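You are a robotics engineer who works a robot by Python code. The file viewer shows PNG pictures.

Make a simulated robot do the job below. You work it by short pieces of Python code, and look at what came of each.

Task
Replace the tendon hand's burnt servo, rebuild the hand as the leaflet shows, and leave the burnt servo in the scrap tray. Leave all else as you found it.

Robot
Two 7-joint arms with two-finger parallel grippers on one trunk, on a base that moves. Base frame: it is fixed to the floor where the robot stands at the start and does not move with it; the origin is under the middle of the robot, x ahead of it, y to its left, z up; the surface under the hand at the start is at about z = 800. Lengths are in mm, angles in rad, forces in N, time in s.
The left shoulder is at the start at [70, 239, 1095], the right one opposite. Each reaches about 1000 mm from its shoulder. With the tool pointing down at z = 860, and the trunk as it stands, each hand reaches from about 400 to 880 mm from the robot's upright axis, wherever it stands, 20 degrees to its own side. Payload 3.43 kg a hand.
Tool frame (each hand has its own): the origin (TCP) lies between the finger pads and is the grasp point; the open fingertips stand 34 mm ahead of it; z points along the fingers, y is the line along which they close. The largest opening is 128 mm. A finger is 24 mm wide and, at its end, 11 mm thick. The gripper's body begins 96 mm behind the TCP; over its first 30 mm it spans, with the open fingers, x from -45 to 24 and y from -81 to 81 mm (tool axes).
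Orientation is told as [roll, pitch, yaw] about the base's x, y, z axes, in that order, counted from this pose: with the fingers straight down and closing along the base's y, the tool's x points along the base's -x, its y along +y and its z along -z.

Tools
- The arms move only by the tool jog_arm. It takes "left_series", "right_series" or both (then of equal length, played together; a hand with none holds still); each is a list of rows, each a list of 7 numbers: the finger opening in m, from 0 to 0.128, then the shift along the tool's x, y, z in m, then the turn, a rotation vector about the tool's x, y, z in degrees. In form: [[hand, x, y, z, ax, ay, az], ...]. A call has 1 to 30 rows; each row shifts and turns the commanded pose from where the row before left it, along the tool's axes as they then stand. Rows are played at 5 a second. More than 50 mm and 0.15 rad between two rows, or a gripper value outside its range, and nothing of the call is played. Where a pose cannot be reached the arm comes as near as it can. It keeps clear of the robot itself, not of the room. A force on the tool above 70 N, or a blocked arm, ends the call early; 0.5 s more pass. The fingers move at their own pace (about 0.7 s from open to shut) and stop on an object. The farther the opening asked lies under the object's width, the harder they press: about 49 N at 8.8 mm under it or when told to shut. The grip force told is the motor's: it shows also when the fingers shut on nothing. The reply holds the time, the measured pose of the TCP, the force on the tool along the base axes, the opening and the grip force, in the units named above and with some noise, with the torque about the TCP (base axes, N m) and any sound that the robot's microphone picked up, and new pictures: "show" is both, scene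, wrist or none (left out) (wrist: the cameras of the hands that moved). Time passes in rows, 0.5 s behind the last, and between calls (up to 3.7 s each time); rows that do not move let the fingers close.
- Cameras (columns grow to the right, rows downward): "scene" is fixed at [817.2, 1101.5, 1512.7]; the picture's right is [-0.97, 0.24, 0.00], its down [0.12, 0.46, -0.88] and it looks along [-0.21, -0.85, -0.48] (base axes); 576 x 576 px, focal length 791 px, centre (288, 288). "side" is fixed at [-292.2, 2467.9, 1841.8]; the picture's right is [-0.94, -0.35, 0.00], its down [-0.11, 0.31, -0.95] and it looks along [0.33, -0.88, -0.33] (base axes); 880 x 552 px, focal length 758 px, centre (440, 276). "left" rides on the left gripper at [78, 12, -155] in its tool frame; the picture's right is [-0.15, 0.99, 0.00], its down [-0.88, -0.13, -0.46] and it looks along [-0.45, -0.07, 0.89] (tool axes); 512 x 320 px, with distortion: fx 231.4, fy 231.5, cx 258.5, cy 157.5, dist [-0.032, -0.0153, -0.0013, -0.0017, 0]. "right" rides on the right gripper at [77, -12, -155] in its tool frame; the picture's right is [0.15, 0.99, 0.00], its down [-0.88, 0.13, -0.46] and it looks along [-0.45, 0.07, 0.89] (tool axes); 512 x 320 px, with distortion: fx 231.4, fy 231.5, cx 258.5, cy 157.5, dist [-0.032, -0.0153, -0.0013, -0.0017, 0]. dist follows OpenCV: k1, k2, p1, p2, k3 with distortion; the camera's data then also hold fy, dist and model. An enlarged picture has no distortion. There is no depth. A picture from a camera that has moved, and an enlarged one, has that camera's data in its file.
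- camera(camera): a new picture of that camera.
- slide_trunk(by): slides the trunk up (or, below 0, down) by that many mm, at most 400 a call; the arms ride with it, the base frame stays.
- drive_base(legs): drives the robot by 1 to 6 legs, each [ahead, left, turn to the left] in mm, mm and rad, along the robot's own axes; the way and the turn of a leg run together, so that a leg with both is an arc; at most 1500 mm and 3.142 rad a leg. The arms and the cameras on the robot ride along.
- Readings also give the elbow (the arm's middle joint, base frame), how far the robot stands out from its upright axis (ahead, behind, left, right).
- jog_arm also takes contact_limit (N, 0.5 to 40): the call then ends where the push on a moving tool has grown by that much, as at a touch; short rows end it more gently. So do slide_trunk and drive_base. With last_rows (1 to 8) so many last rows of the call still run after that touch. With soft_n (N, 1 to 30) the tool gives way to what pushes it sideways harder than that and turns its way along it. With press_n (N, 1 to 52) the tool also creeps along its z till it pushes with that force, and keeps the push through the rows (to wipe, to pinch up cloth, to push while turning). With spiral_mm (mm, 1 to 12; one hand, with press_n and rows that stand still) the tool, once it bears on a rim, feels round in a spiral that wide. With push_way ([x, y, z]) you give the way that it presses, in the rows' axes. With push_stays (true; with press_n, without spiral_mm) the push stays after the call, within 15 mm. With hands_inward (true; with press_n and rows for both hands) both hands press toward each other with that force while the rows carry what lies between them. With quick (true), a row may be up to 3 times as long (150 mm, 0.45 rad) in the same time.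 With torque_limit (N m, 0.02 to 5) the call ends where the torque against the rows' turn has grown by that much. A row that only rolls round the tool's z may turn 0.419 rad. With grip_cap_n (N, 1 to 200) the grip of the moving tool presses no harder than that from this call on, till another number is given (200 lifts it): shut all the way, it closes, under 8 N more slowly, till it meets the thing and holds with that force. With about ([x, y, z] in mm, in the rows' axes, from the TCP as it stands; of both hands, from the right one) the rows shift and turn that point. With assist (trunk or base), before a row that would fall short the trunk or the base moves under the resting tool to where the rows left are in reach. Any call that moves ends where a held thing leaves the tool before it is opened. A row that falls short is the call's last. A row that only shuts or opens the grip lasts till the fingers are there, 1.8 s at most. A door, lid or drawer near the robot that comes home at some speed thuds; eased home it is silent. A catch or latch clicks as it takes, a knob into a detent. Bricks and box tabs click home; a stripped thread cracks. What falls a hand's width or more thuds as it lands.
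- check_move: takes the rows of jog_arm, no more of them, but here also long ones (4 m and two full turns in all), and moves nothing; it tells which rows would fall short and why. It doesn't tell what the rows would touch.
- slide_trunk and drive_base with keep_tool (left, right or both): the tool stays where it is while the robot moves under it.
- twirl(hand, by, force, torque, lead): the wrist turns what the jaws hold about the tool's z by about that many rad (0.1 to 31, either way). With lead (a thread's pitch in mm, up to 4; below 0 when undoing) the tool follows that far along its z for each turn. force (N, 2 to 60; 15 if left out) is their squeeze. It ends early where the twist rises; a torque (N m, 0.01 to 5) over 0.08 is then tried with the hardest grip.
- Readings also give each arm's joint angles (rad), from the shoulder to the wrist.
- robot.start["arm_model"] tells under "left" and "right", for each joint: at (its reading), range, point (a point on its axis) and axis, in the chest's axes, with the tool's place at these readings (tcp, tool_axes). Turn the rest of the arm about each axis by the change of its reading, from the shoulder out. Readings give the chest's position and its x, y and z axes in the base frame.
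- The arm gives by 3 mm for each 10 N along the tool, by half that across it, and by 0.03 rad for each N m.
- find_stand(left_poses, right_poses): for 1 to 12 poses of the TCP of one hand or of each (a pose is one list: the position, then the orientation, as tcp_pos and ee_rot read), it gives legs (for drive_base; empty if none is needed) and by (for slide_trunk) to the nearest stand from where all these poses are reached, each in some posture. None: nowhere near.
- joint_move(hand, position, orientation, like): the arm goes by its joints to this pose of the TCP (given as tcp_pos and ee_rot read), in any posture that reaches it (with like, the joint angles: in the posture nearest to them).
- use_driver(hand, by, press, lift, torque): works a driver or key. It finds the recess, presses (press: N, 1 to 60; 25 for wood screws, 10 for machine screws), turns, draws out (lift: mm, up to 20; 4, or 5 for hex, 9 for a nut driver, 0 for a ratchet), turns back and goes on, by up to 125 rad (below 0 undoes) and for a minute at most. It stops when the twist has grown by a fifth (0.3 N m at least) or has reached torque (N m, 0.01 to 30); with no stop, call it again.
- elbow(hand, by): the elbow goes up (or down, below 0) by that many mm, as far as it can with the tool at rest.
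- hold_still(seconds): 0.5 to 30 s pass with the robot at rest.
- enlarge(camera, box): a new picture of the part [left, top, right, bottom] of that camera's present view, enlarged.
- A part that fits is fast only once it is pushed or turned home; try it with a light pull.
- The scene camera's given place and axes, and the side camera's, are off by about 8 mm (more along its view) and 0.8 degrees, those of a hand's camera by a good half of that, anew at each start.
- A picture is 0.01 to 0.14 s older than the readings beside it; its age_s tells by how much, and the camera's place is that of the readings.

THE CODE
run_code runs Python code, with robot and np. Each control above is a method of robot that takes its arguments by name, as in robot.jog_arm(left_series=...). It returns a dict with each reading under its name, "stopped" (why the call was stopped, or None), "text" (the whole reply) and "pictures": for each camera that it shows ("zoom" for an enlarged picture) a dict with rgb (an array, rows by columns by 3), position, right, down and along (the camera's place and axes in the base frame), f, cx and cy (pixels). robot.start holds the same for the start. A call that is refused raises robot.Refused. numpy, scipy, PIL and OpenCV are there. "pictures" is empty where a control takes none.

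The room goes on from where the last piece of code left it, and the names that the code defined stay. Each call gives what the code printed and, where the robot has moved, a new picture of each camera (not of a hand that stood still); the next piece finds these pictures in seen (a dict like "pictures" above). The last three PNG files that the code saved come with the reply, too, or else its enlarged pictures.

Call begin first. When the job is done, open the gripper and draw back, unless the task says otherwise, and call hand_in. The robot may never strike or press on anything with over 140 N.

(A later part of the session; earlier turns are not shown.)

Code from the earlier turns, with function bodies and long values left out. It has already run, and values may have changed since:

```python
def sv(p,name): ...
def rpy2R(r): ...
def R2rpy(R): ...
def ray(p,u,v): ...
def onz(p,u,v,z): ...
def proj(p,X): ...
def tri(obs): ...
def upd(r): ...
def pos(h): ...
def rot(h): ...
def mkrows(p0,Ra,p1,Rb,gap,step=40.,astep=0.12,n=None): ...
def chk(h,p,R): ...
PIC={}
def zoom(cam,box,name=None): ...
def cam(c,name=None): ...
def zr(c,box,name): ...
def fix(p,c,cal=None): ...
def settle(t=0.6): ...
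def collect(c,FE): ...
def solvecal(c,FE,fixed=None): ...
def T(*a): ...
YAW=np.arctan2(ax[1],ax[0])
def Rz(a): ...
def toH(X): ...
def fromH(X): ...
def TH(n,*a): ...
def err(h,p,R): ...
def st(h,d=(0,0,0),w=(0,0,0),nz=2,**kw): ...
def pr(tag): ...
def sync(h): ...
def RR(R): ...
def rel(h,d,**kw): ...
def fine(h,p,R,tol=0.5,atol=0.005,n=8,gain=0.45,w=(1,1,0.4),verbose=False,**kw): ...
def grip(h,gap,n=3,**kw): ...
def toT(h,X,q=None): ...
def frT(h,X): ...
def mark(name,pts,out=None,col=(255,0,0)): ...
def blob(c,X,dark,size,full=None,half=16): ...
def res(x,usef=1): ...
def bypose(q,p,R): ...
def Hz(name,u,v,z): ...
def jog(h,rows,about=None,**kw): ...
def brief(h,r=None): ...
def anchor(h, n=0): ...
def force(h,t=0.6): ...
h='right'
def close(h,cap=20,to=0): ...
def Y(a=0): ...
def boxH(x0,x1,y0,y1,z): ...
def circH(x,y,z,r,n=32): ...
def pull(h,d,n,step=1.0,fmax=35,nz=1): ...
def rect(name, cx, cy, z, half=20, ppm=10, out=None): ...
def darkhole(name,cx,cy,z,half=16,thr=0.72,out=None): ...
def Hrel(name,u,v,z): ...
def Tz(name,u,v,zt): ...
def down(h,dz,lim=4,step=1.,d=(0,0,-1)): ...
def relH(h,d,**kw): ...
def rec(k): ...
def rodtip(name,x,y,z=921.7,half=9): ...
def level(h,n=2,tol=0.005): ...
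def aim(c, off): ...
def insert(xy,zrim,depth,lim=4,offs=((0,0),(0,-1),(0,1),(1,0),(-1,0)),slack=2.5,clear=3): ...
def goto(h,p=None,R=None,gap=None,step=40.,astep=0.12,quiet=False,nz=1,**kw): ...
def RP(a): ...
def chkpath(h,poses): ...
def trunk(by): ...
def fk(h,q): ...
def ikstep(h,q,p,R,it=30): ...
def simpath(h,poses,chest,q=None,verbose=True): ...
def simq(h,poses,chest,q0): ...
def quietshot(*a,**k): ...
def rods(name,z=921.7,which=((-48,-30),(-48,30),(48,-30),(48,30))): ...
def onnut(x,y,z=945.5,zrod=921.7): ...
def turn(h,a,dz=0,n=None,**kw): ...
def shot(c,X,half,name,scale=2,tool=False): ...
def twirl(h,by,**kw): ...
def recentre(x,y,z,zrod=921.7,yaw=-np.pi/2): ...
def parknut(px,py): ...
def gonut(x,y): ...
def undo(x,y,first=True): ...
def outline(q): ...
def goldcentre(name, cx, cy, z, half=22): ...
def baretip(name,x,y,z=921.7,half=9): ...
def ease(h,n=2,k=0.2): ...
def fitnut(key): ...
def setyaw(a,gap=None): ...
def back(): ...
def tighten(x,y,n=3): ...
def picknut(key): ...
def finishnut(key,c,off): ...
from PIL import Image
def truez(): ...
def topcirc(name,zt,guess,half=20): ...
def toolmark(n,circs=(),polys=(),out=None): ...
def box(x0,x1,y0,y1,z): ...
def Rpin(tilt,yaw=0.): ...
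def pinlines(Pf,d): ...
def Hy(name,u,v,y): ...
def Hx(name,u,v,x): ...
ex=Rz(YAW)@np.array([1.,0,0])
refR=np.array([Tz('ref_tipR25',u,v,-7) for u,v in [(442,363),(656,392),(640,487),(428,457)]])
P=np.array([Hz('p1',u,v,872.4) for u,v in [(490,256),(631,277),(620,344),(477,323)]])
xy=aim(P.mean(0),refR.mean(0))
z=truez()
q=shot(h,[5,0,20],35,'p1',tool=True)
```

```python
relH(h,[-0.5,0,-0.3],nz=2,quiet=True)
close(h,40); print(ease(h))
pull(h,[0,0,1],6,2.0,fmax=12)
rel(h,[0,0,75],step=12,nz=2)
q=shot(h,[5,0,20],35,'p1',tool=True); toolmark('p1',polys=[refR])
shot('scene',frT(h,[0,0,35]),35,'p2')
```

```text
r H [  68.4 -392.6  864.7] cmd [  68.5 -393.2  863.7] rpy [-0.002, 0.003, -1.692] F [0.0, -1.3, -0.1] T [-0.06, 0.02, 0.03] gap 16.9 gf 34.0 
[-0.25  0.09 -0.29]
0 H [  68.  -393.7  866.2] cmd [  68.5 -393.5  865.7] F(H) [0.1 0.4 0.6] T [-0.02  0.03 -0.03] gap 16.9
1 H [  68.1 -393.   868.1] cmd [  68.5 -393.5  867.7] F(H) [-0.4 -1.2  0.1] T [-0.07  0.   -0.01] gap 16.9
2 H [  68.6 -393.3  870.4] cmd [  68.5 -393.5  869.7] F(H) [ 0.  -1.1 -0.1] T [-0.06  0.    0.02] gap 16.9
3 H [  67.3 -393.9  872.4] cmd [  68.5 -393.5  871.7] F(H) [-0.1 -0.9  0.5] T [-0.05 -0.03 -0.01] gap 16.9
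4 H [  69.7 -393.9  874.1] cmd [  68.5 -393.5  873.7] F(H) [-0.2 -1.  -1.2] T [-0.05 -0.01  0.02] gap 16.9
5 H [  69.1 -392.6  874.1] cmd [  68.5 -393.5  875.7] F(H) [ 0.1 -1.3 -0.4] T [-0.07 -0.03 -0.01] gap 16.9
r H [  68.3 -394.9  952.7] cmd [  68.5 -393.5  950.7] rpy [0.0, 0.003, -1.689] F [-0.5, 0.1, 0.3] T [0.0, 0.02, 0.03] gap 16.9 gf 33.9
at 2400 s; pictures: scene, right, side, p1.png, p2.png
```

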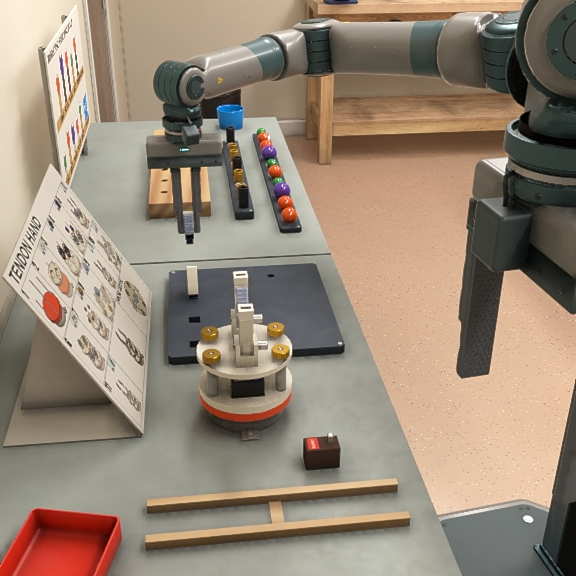

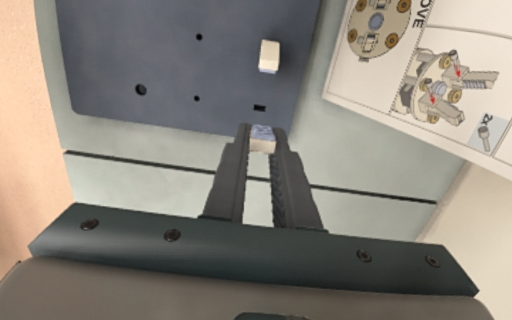

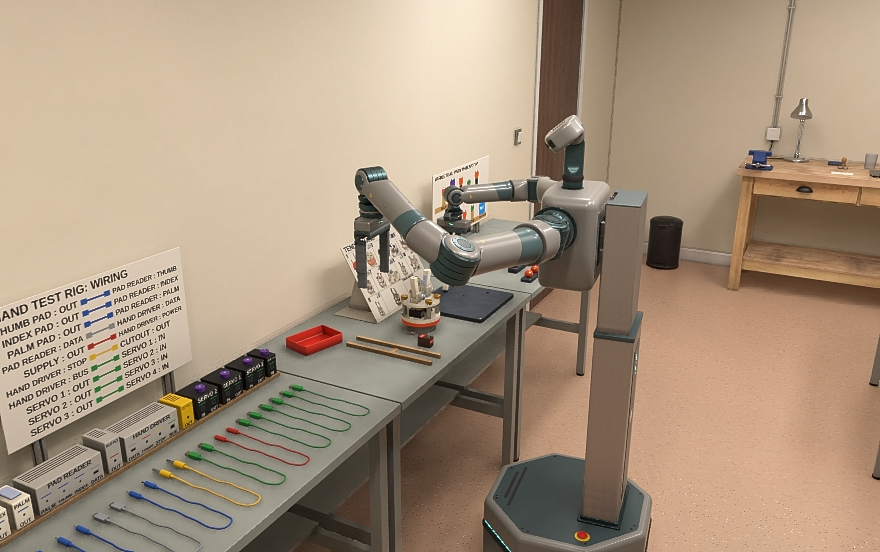

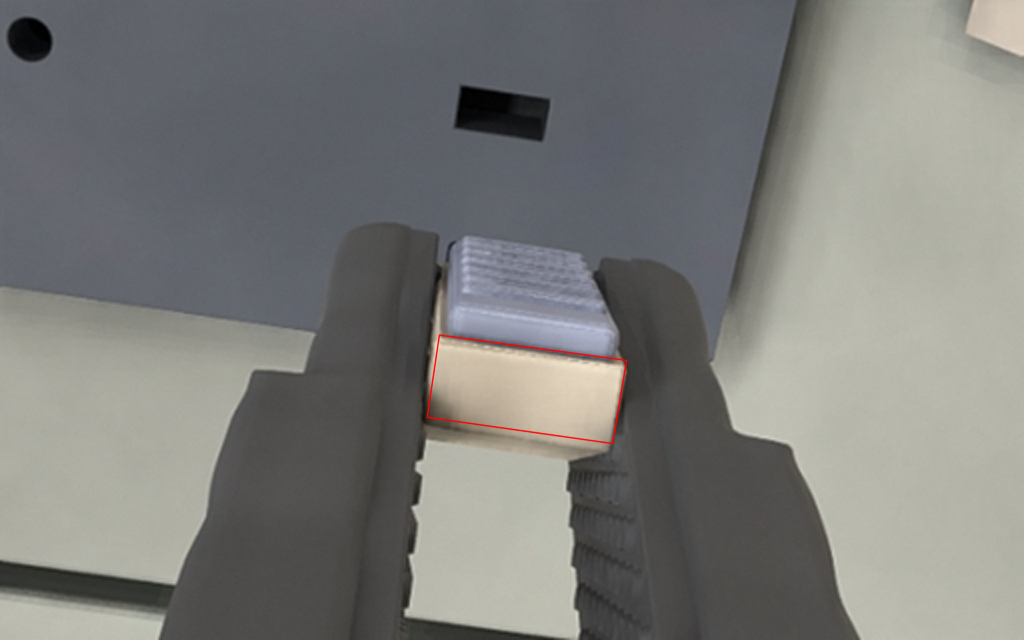

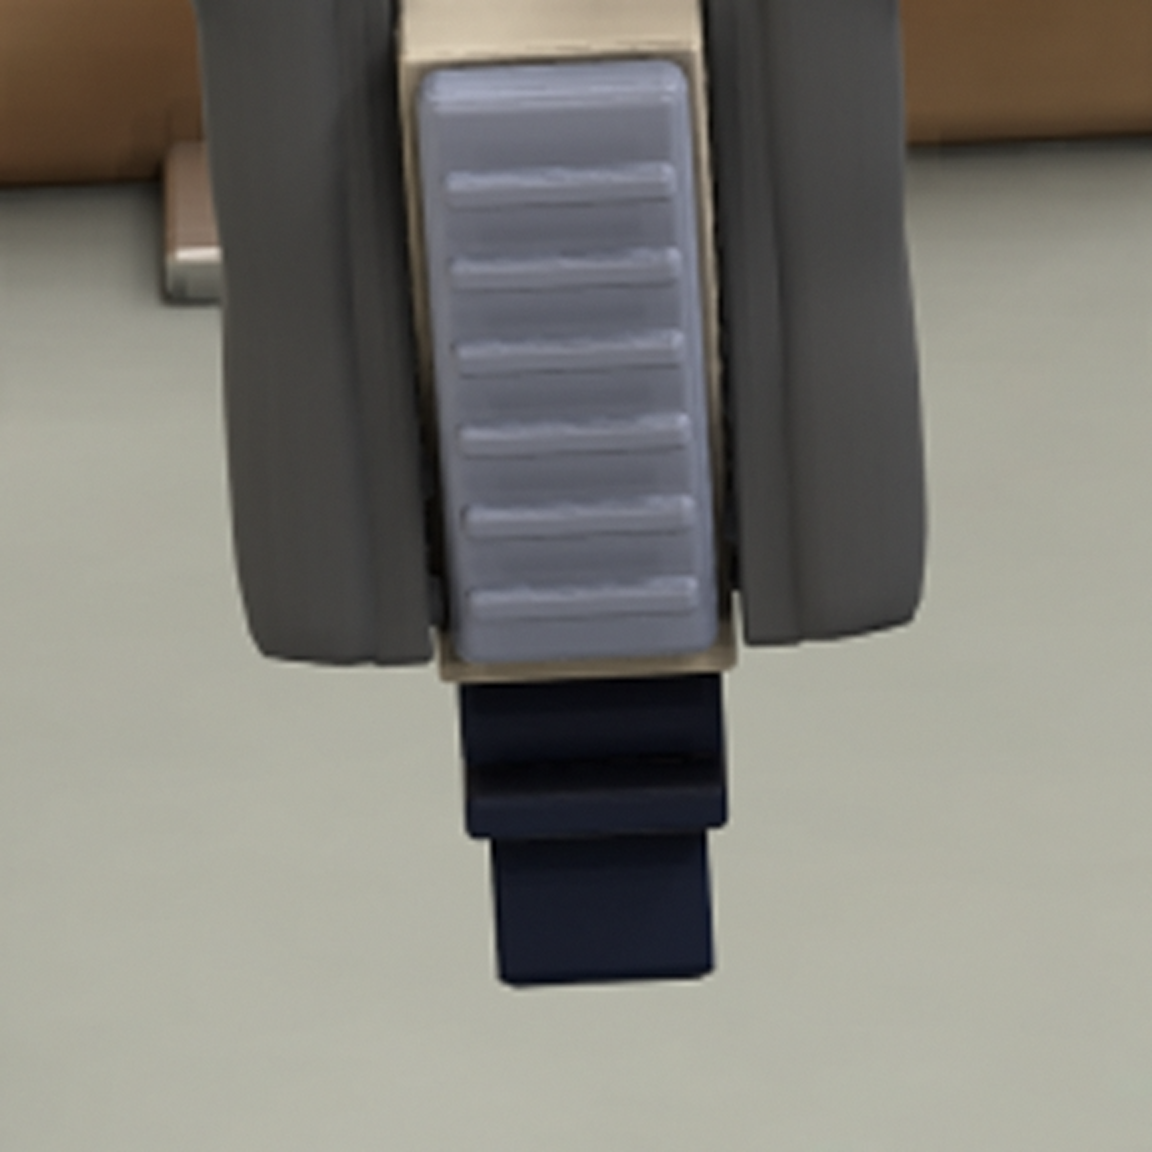

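```python
print('ref25',[Tz('ref_tipR25',u,v,75).round(1) for u,v in [(447,165),(608,189)]])
print('ref0',[Tz('ref_tipR',u,v,50).round(1) for u,v in [(460,222),(609,245)]])
goto(h,fromH([68,-394,1090]),quiet=True)
goto(h,fromH([1.5,-47,1090]),Y(-np.pi/2),quiet=True,nz=2)
goto(h,fromH([1.5,-47,1067]),step=6,nz=2,contact_limit=3); print(level(h))
q=shot(h,fromH([0,-42,1000]),30,'p1'); print(toH(q['true']))
shot('scene',fromH([0,-47,1005]),25,'p2')
```

```text
ref25 [array([  7.8, -10. ,  75. ]), array([ 7.9,  9.4, 75. ])]
ref0 [array([  9.3, -10. ,  50. ]), array([ 9.2,  9.3, 50. ])]
r H [   2.8  -46.9 1069. ] cmd [   1.5  -47.  1067. ] rpy [-0.001, 0.001, -1.693] F [0.3, 0.2, 0.2] T [-0.03, 0.02, -0.01] gap 16.9 gf 33.8 
[ 0.    0.   -0.01]
[   2.42  -46.85 1068.47]
at 2407 s; pictures: scene, right, side, p1.png, p2.png
```

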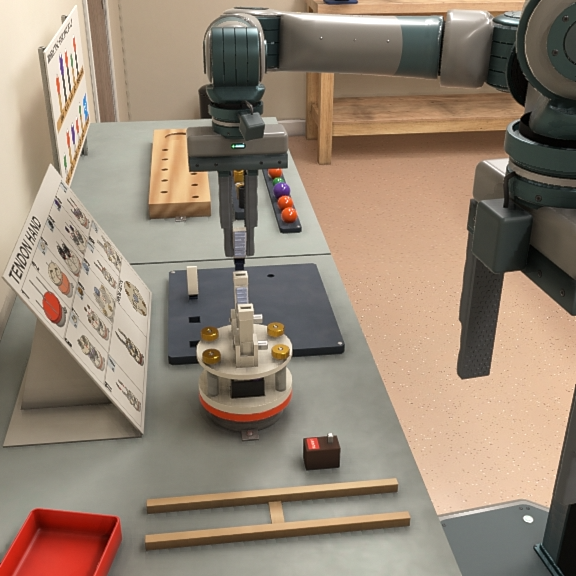

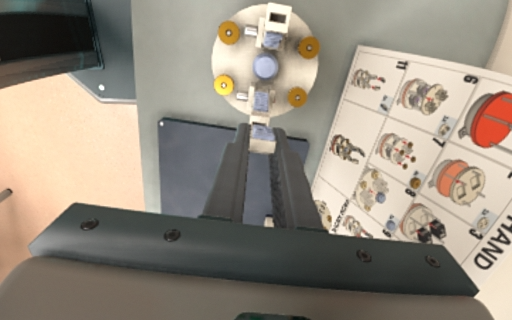

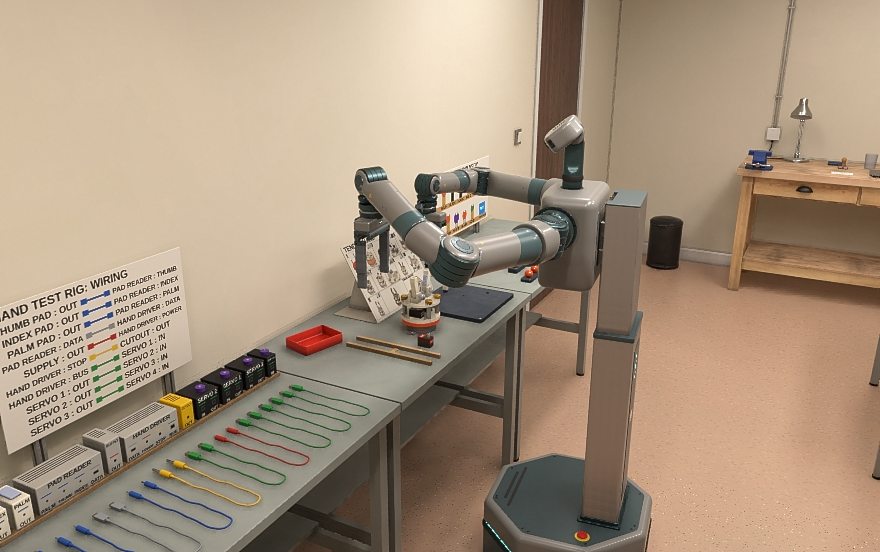

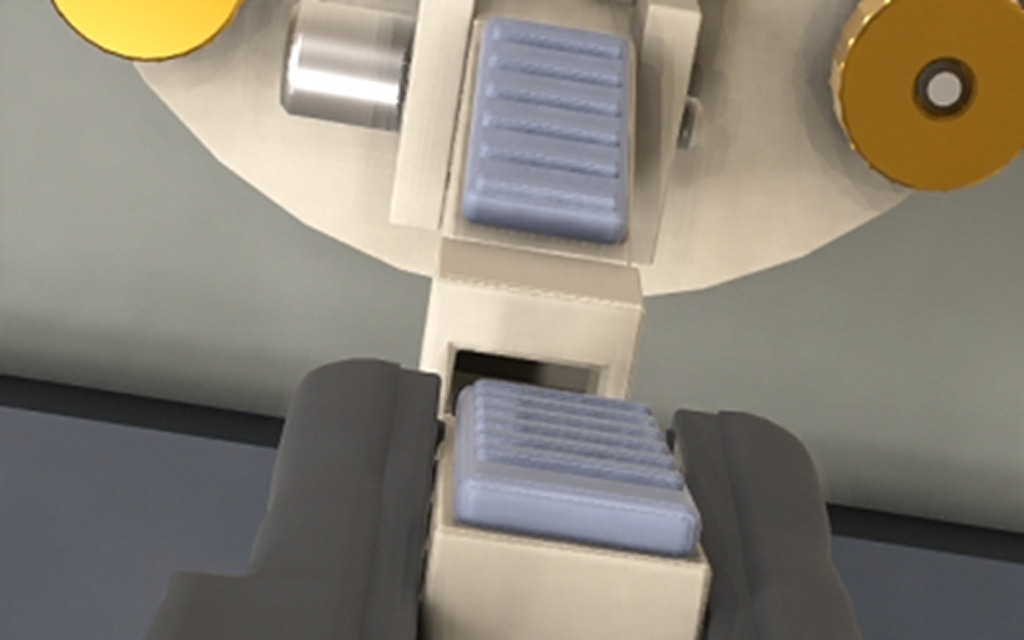

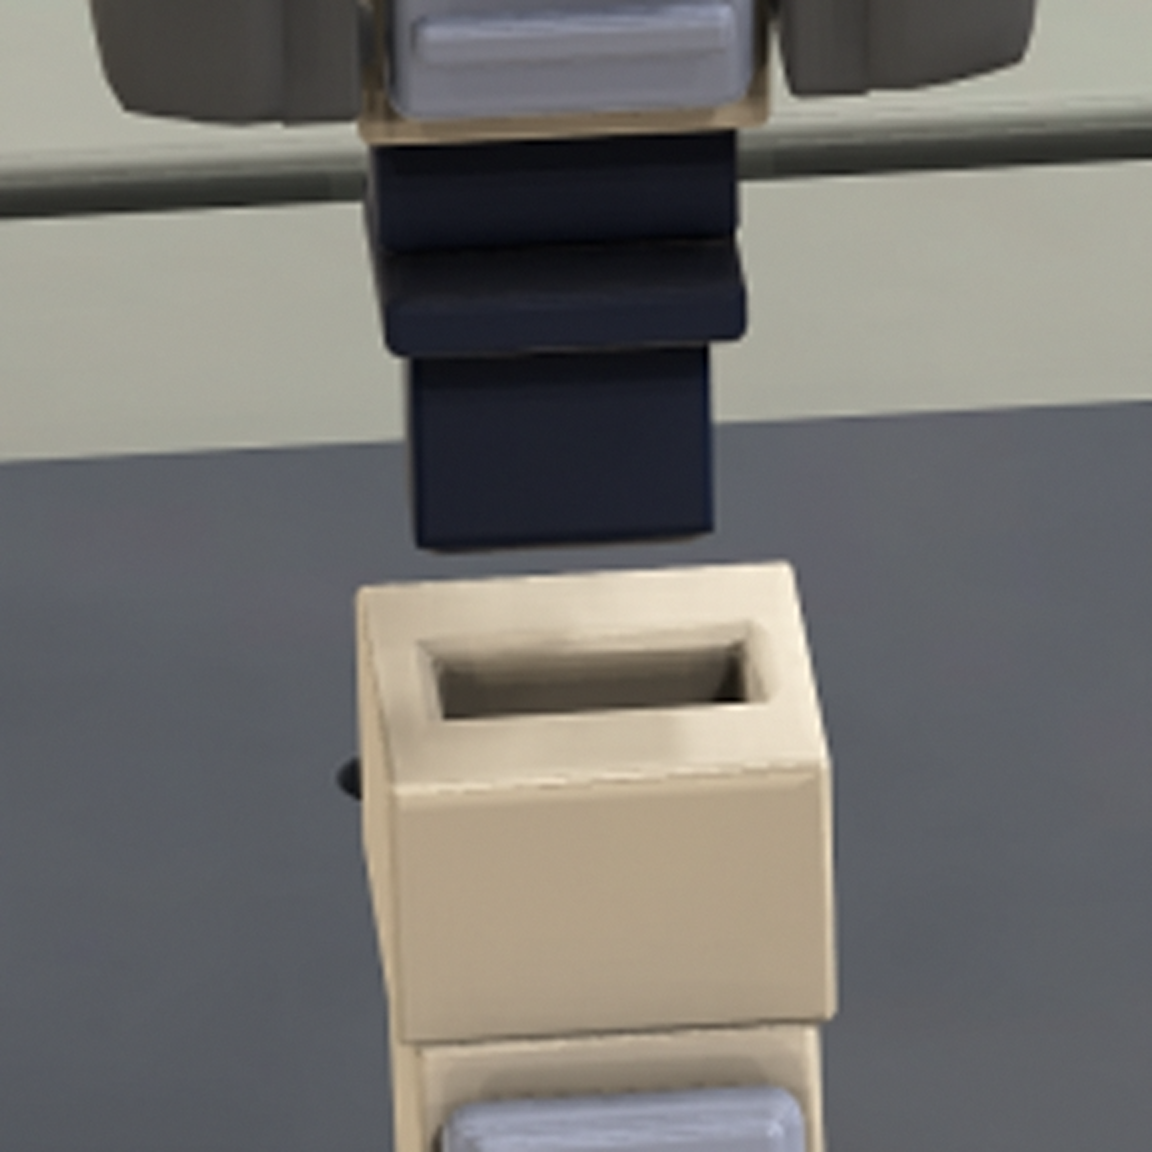

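```python
zt=PIC['p1']['tcp']['right'][0][2]-1000
E=np.array([Tz('p1',u,v,zt) for u,v in [(432,276),(643,307)]]); print(E.round(1))
d=E.mean(0)-[9.25,-0.35,zt]; dH=Rz(-YAW)@rot(h)@d; print(dH)
relH(h,[dH[0],dH[1],1062.5-(zt+1000)],step=2,nz=2,contact_limit=3)
q=shot(h,fromH([0,-42,1000]),30,'p1'); print(toH(q['true']))
shot('scene',fromH([0,-47,1005]),25,'p2')
```

```text
[[  9.2 -11.3  68.2]
 [  9.3   8.2  68.2]]
[-1.2  -0.02 -0.01]
r H [   1.4  -45.  1062.7] cmd [   0.3  -47.  1061.3] rpy [0.006, -0.001, -1.683] F [0.7, 1.1, 0.4] T [-0.02, -0.02, -0.02] gap 16.9 gf 34.2 
[   1.77  -45.48 1063.68]
at 2408 s; pictures: scene, right, side, p1.png, p2.png
```

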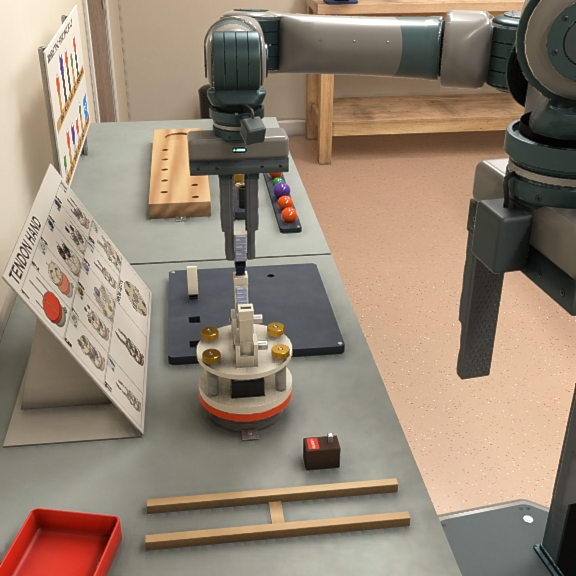

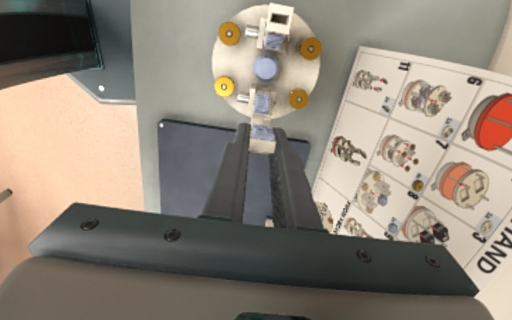

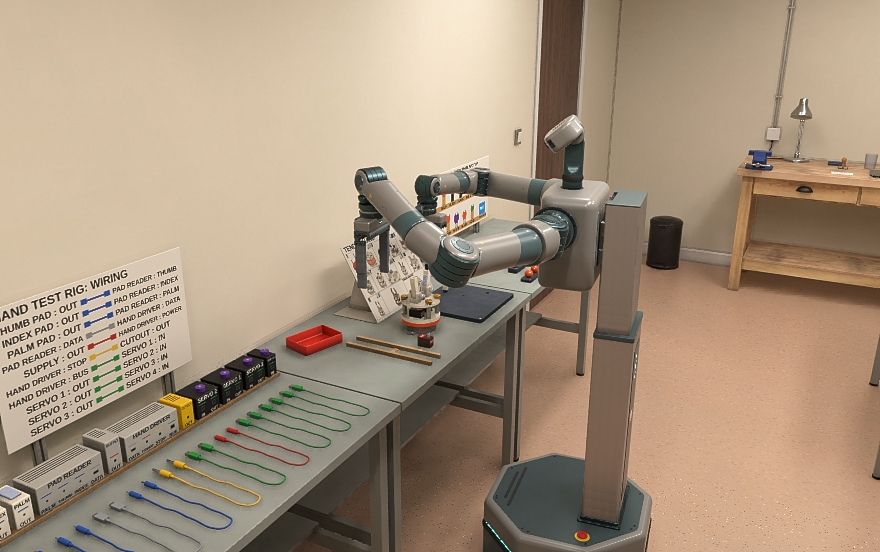

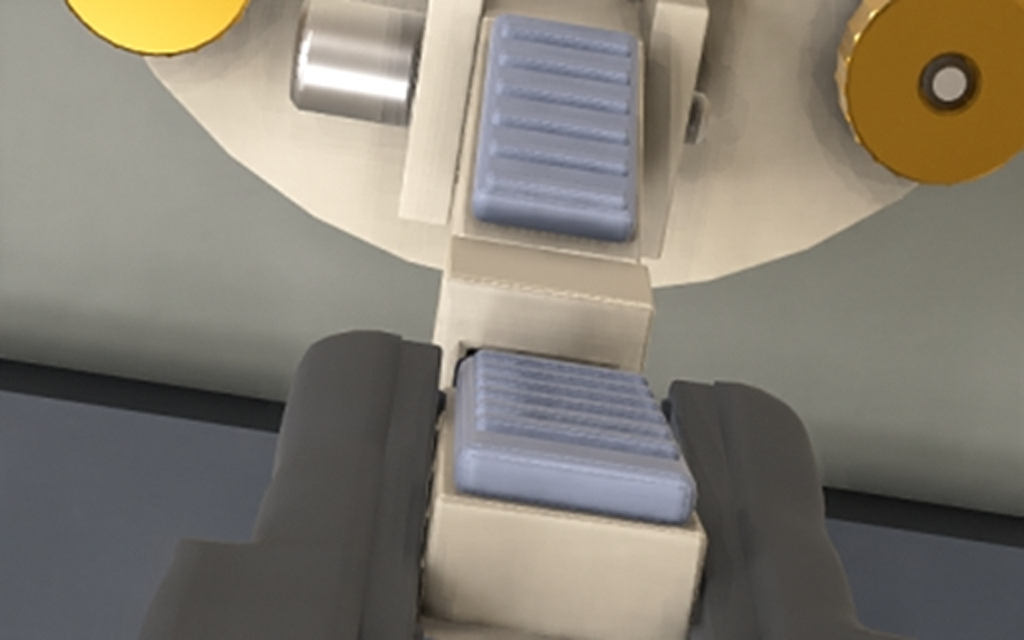

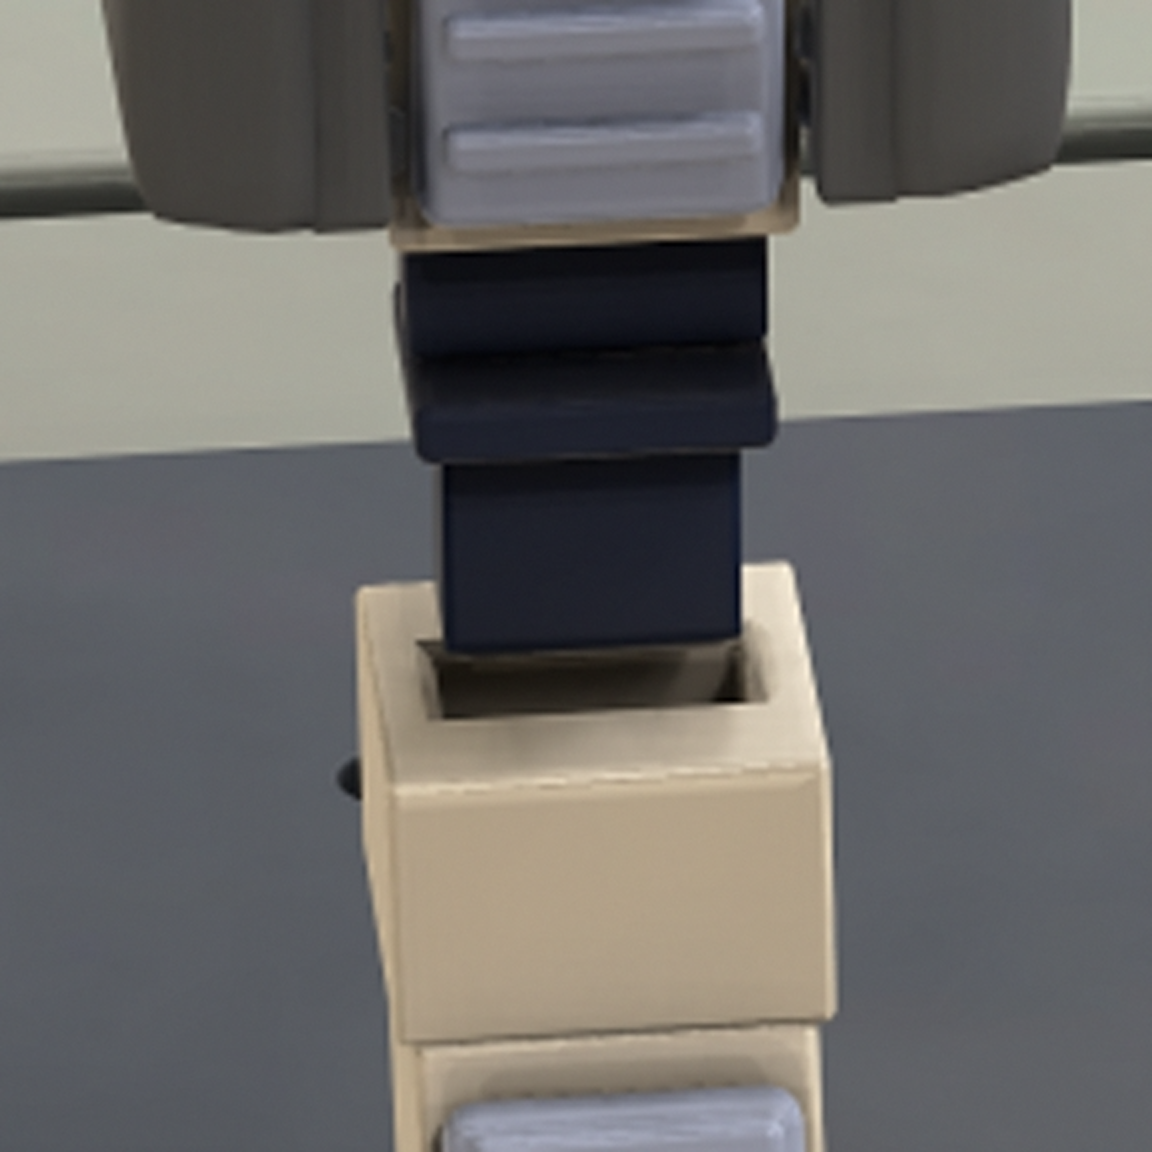

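```python
zt=PIC['p1']['tcp']['right'][0][2]-1000
E=np.array([Tz('p1',u,v,zt) for u,v in [(443,273),(653,306)]]); print(E.round(1),zt)
d=E.mean(0)-[9.25,-0.35,zt]; dH=Rz(-YAW)@rot(h)@d; print(dH)
relH(h,[dH[0],dH[1],0],nz=2,quiet=True)
pull(h,[0,0,-1],16,1.0,fmax=6,nz=1)
shot('scene',fromH([0,-47,1005]),25,'p2')
```

```text
[[  8.7 -10.2  63.3]
 [  8.5   9.3  63.3]] 63.31225822927945
[-0.07 -0.65  0.  ]
0 H [   0.4  -45.3 1062.7] cmd [   0.2  -47.7 1060.3] F(H) [-0.4 -0.2 -0.4] T [-0.02  0.03 -0.02] gap 16.9
1 H [   1.5  -46.  1060.4] cmd [   0.2  -47.7 1059.3] F(H) [ 0.2 -0.3  0. ] T [ 0.05 -0.    0.  ] gap 16.9
2 H [   1.3  -45.9 1060.4] cmd [   0.2  -47.7 1058.3] F(H) [-0.1 -0.  -0.4] T [-0.01 -0.03 -0.06] gap 16.9
3 H [   2.2  -47.4 1059.4] cmd [   0.2  -47.7 1057.3] F(H) [ 0.3  1.  -0.1] T [-0.01 -0.01 -0.04] gap 16.9
4 H [   1.9  -47.  1059. ] cmd [   0.2  -47.7 1056.3] F(H) [-0.   0.1  1.9] T [-0.05 -0.01 -0.03] gap 16.9
5 H [   1.7  -46.4 1056.8] cmd [   0.2  -47.7 1055.3] F(H) [ 0.5 -0.5  2.9] T [-0.03 -0.   -0.01] gap 16.9
6 H [   0.1  -46.7 1057.5] cmd [   0.2  -47.7 1054.3] F(H) [-0.2 -1.4  3. ] T [-0.08 -0.01  0.  ] gap 16.9
7 H [   0.9  -45.9 1055.8] cmd [   0.2  -47.7 1053.3] F(H) [-1.2 -1.2  1.3] T [-0.05 -0.01  0.02] gap 16.9
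8 H [   0.6  -46.1 1055.5] cmd [   0.2  -47.7 1052.3] F(H) [-0.6  0.1  3.4] T [-0.04 -0.04  0.01] gap 16.9
9 H [   0.5  -46.1 1055.3] cmd [   0.2  -47.7 1051.3] F(H) [ 1.2 -0.7  5.3] T [-0.04 -0.   -0.01] gap 16.9
10 H [   1.3  -46.7 1054.5] cmd [   0.2  -47.7 1050.3] F(H) [-0.2 -0.   6.7] T [-0.06 -0.02  0.  ] gap 16.9
halt
at 2415 s; pictures: scene, right, side, p2.png
```

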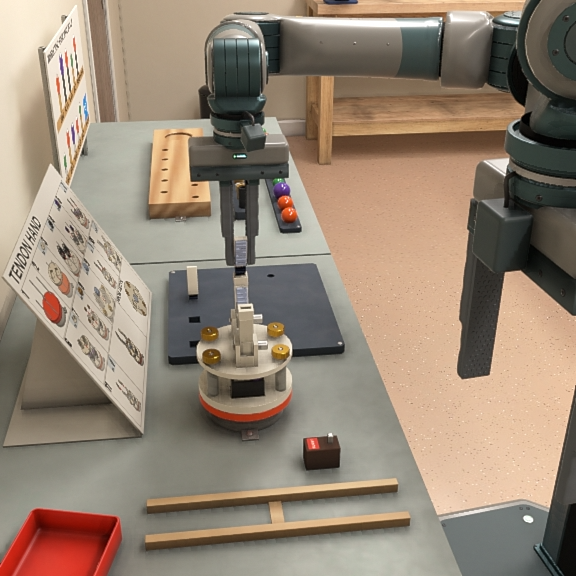

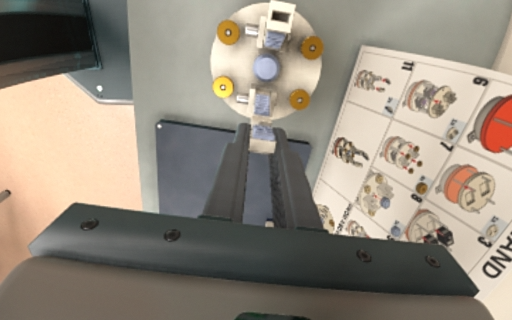

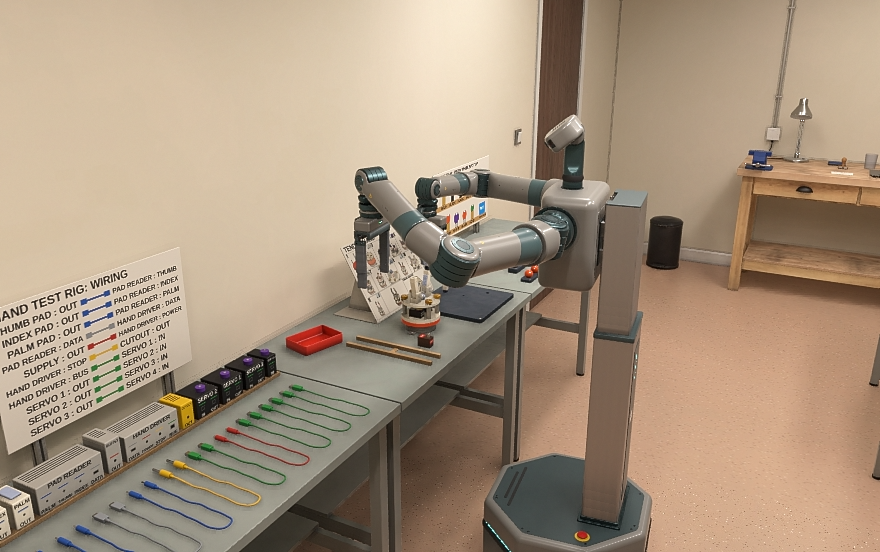

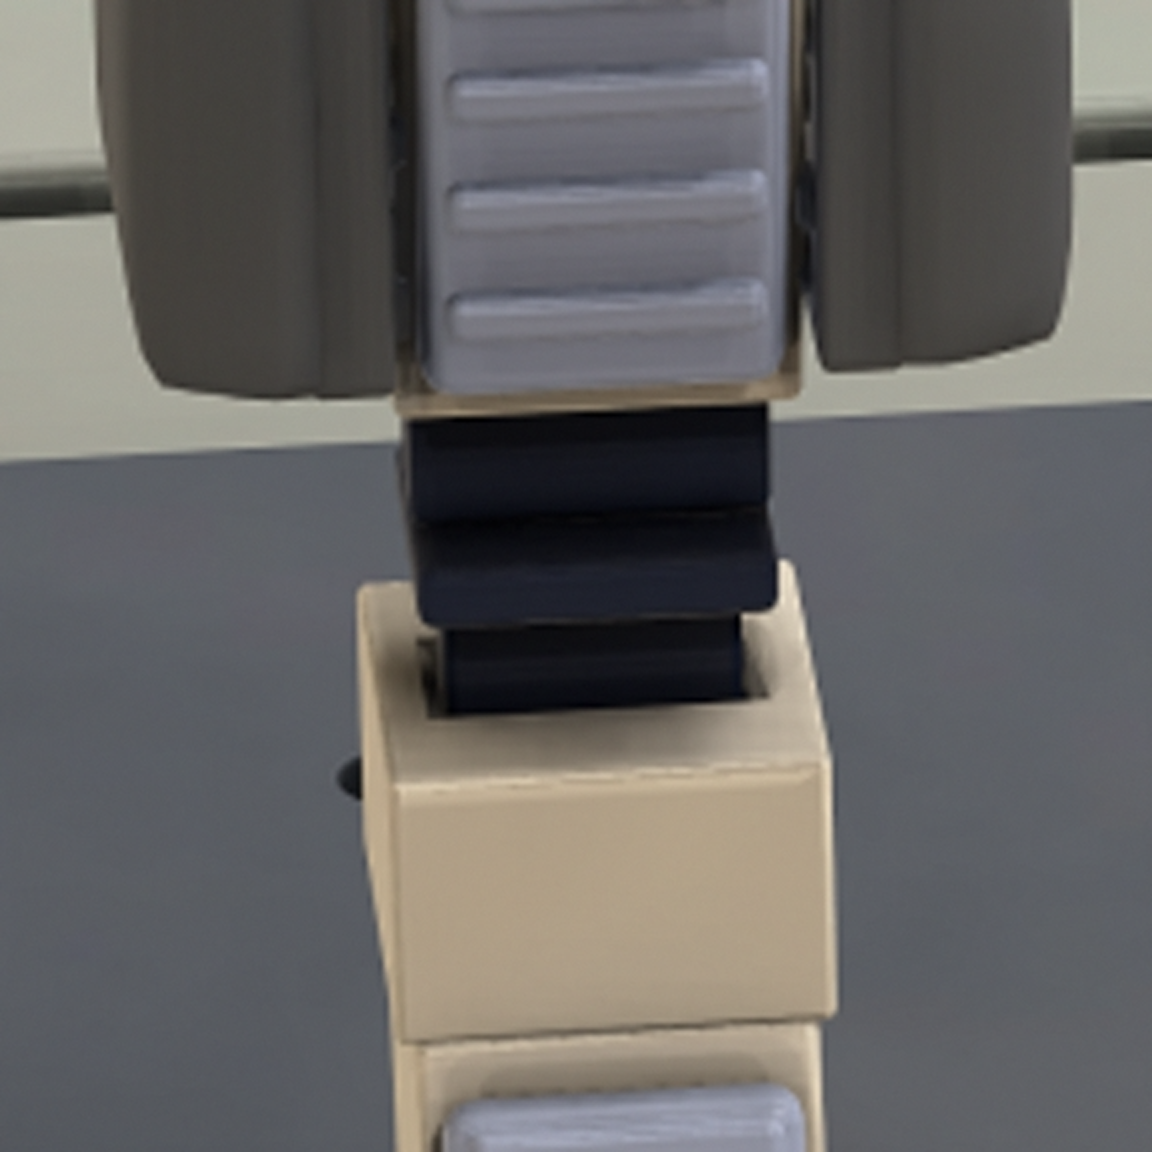

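```python
pull(h,[0,0,-1],10,1.0,fmax=15,nz=1)
shot('scene',fromH([0,-47,1005]),25,'p2')
```

```text
0 H [   1.3  -46.7 1054. ] cmd [   0.2  -47.7 1049.3] F(H) [ 0.2 -1.2  7.5] T [-0.06  0.02 -0.06] gap 16.9
1 H [   0.3  -46.1 1053.5] cmd [   0.2  -47.7 1048.3] F(H) [ 0.4 -1.4  9.4] T [-0.09 -0.05  0.01] gap 16.9
2 H [   0.4  -46.  1053.4] cmd [   0.2  -47.7 1047.3] F(H) [ 0.5 -1.5 10.6] T [-0.05  0.    0.02] gap 16.9
3 H [   0.5  -46.  1053.2] cmd [   0.2  -47.7 1046.3] F(H) [-0.4 -0.8  9.6] T [-0.13 -0.01  0.  ] gap 16.9
4 H [  -0.1  -46.9 1053.1] cmd [   0.2  -47.7 1045.3] F(H) [ 0.1 -2.4 11.6] T [-0.12 -0.05 -0.01] gap 16.9
  extra {'heard': 'snap'}
5 H [   2.4  -46.9 1049.4] cmd [   0.2  -47.7 1044.3] F(H) [ 0.6 -1.8  9. ] T [-0.08  0.01 -0.01] gap 16.9
6 H [   0.4  -45.4 1050.1] cmd [   0.2  -47.7 1043.3] F(H) [ 0.  -1.   7.9] T [-0.07 -0.06 -0.01] gap 16.9
7 H [   0.6  -45.4 1049.9] cmd [   0.2  -47.7 1042.3] F(H) [ 0.  -1.1  8.9] T [-0.03  0.01  0.  ] gap 16.9
8 H [   1.2  -46.8 1048.8] cmd [   0.2  -47.7 1041.3] F(H) [-0.6 -1.9 13.9] T [-0.02  0.07 -0.01] gap 16.9
9 H [   1.3  -46.5 1048.8] cmd [   0.2  -47.7 1040.3] F(H) [ 0.2 -2.2 15.3] T [-0.04  0.07  0.  ] gap 16.9
halt
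at 2420 s; pictures: scene, right, side, p2.png
```

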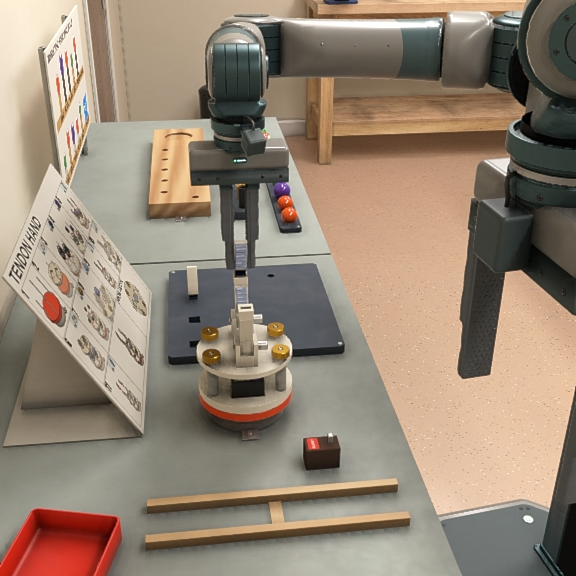

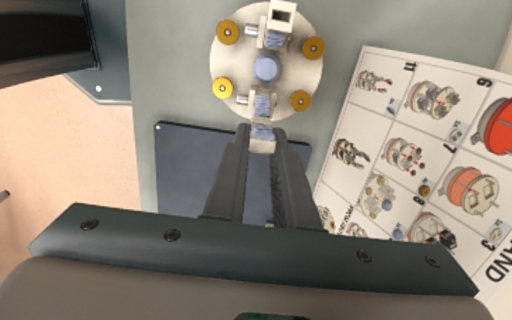

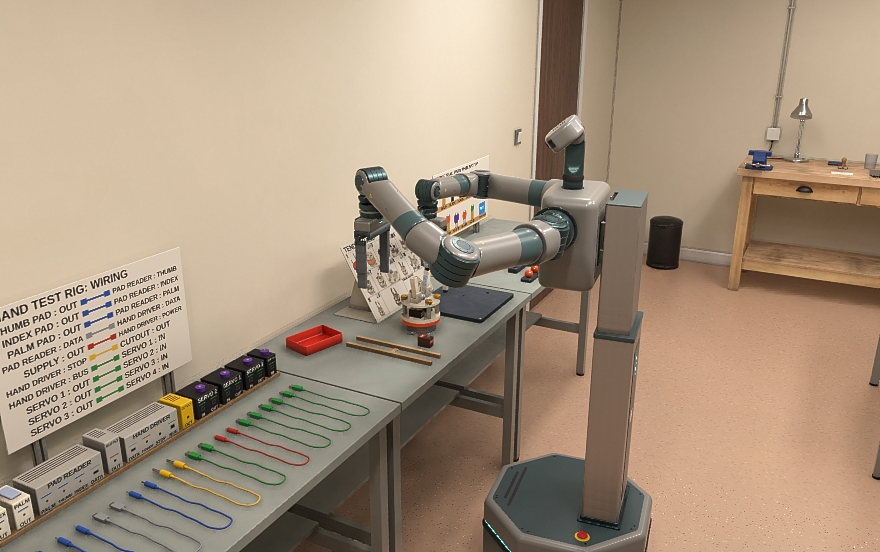

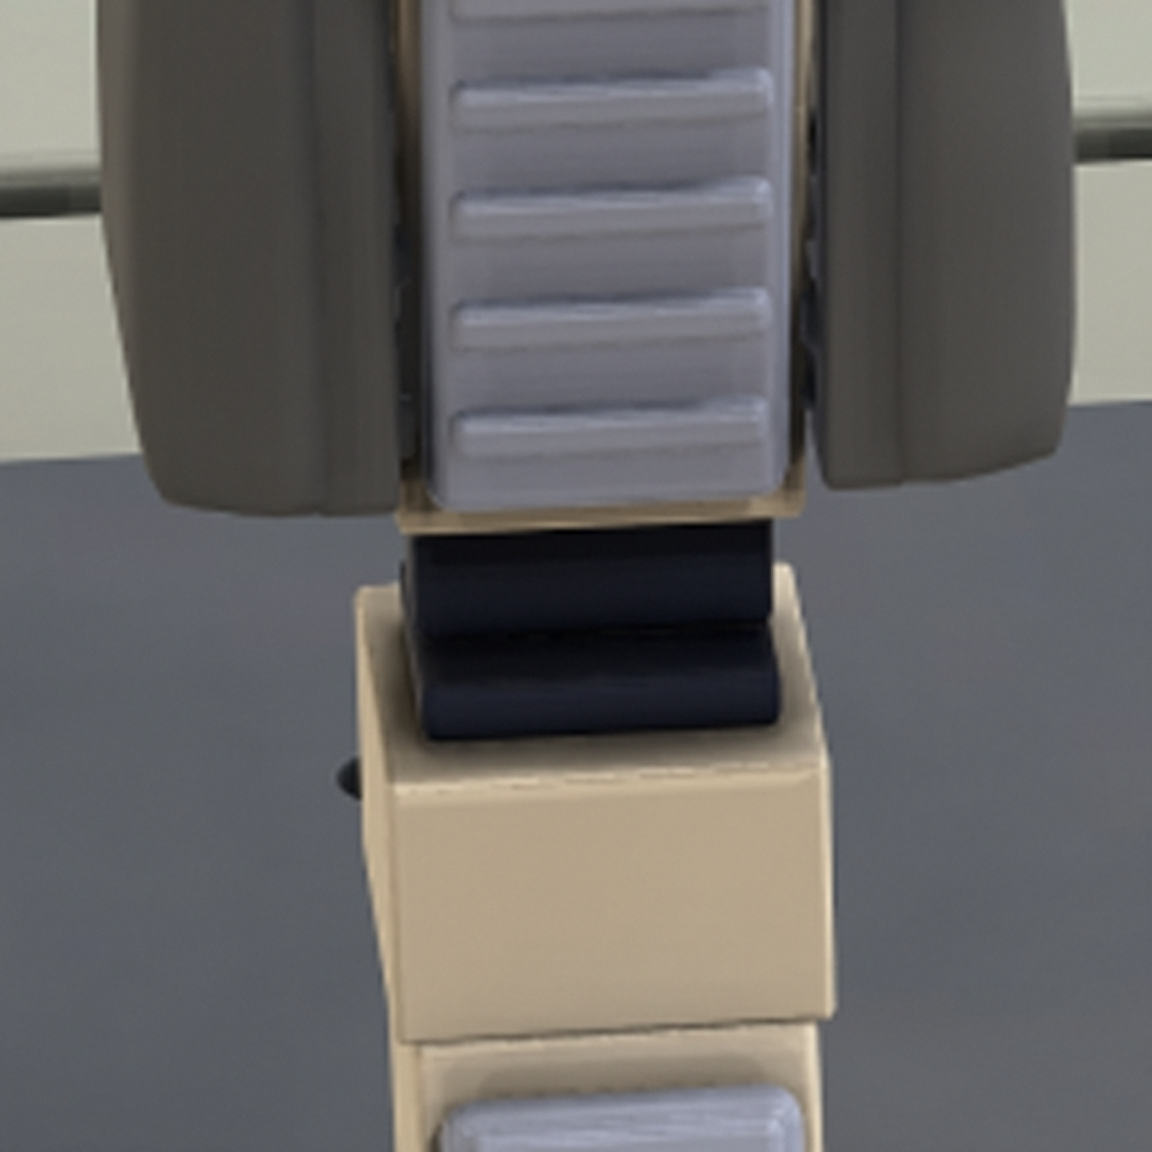

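```python
rel(h,[0,0,6.5],step=2,nz=2); print(ease(h))
grip(h,36,4)
rel(h,[0,0,75],step=10)
shot('scene',fromH([0,-47,1020]),45,'p2')
goto(h,fromH([67.5,-324,1120]),Y(-np.pi/2),quiet=True)
goto(h,fromH([67.5,-324,920]),step=25,nz=2); print(level(h))
q=shot(h,fromH([67.5,-327,845]),45,'p1'); print(toH(q['true']))
Image.fromarray(PIC['ref_tipL']['rgb']).save('r1.png')
```

```text
r H [   1.7  -46.2 1048.9] cmd [   0.2  -47.7 1046.8] rpy [0.004, -0.002, -1.683] F [0.0, -0.1, 3.7] T [-0.04, 0.04, 0.02] gap 16.9 gf 34.1 
[-0.41  0.13  3.92]
r H [   1.7  -46.  1048.5] cmd [   0.2  -47.7 1046.8] rpy [0.002, -0.002, -1.683] F [0.1, 0.4, -0.3] T [0.03, -0.02, 0.03] gap 36.1 gf 0.0 
r H [   0.6  -46.3 1122.4] cmd [   0.2  -47.7 1121.8] rpy [0.002, -0.002, -1.683] F [0.3, 0.3, 0.5] T [0.01, 0.0, 0.02] gap 36.1 gf 0.1 
r H [  69.7 -322.6  922. ] cmd [  67.5 -324.   920. ] rpy [0.002, -0.001, -1.682] F [0.1, -0.9, 0.2] T [0.0, -0.03, 0.04] gap 36.1 gf 0.0 
[0. 0. 0.]
[  70.04 -322.66  921.95]
at 2432 s; pictures: scene, right, side, p2.png, p1.png, r1.png
```

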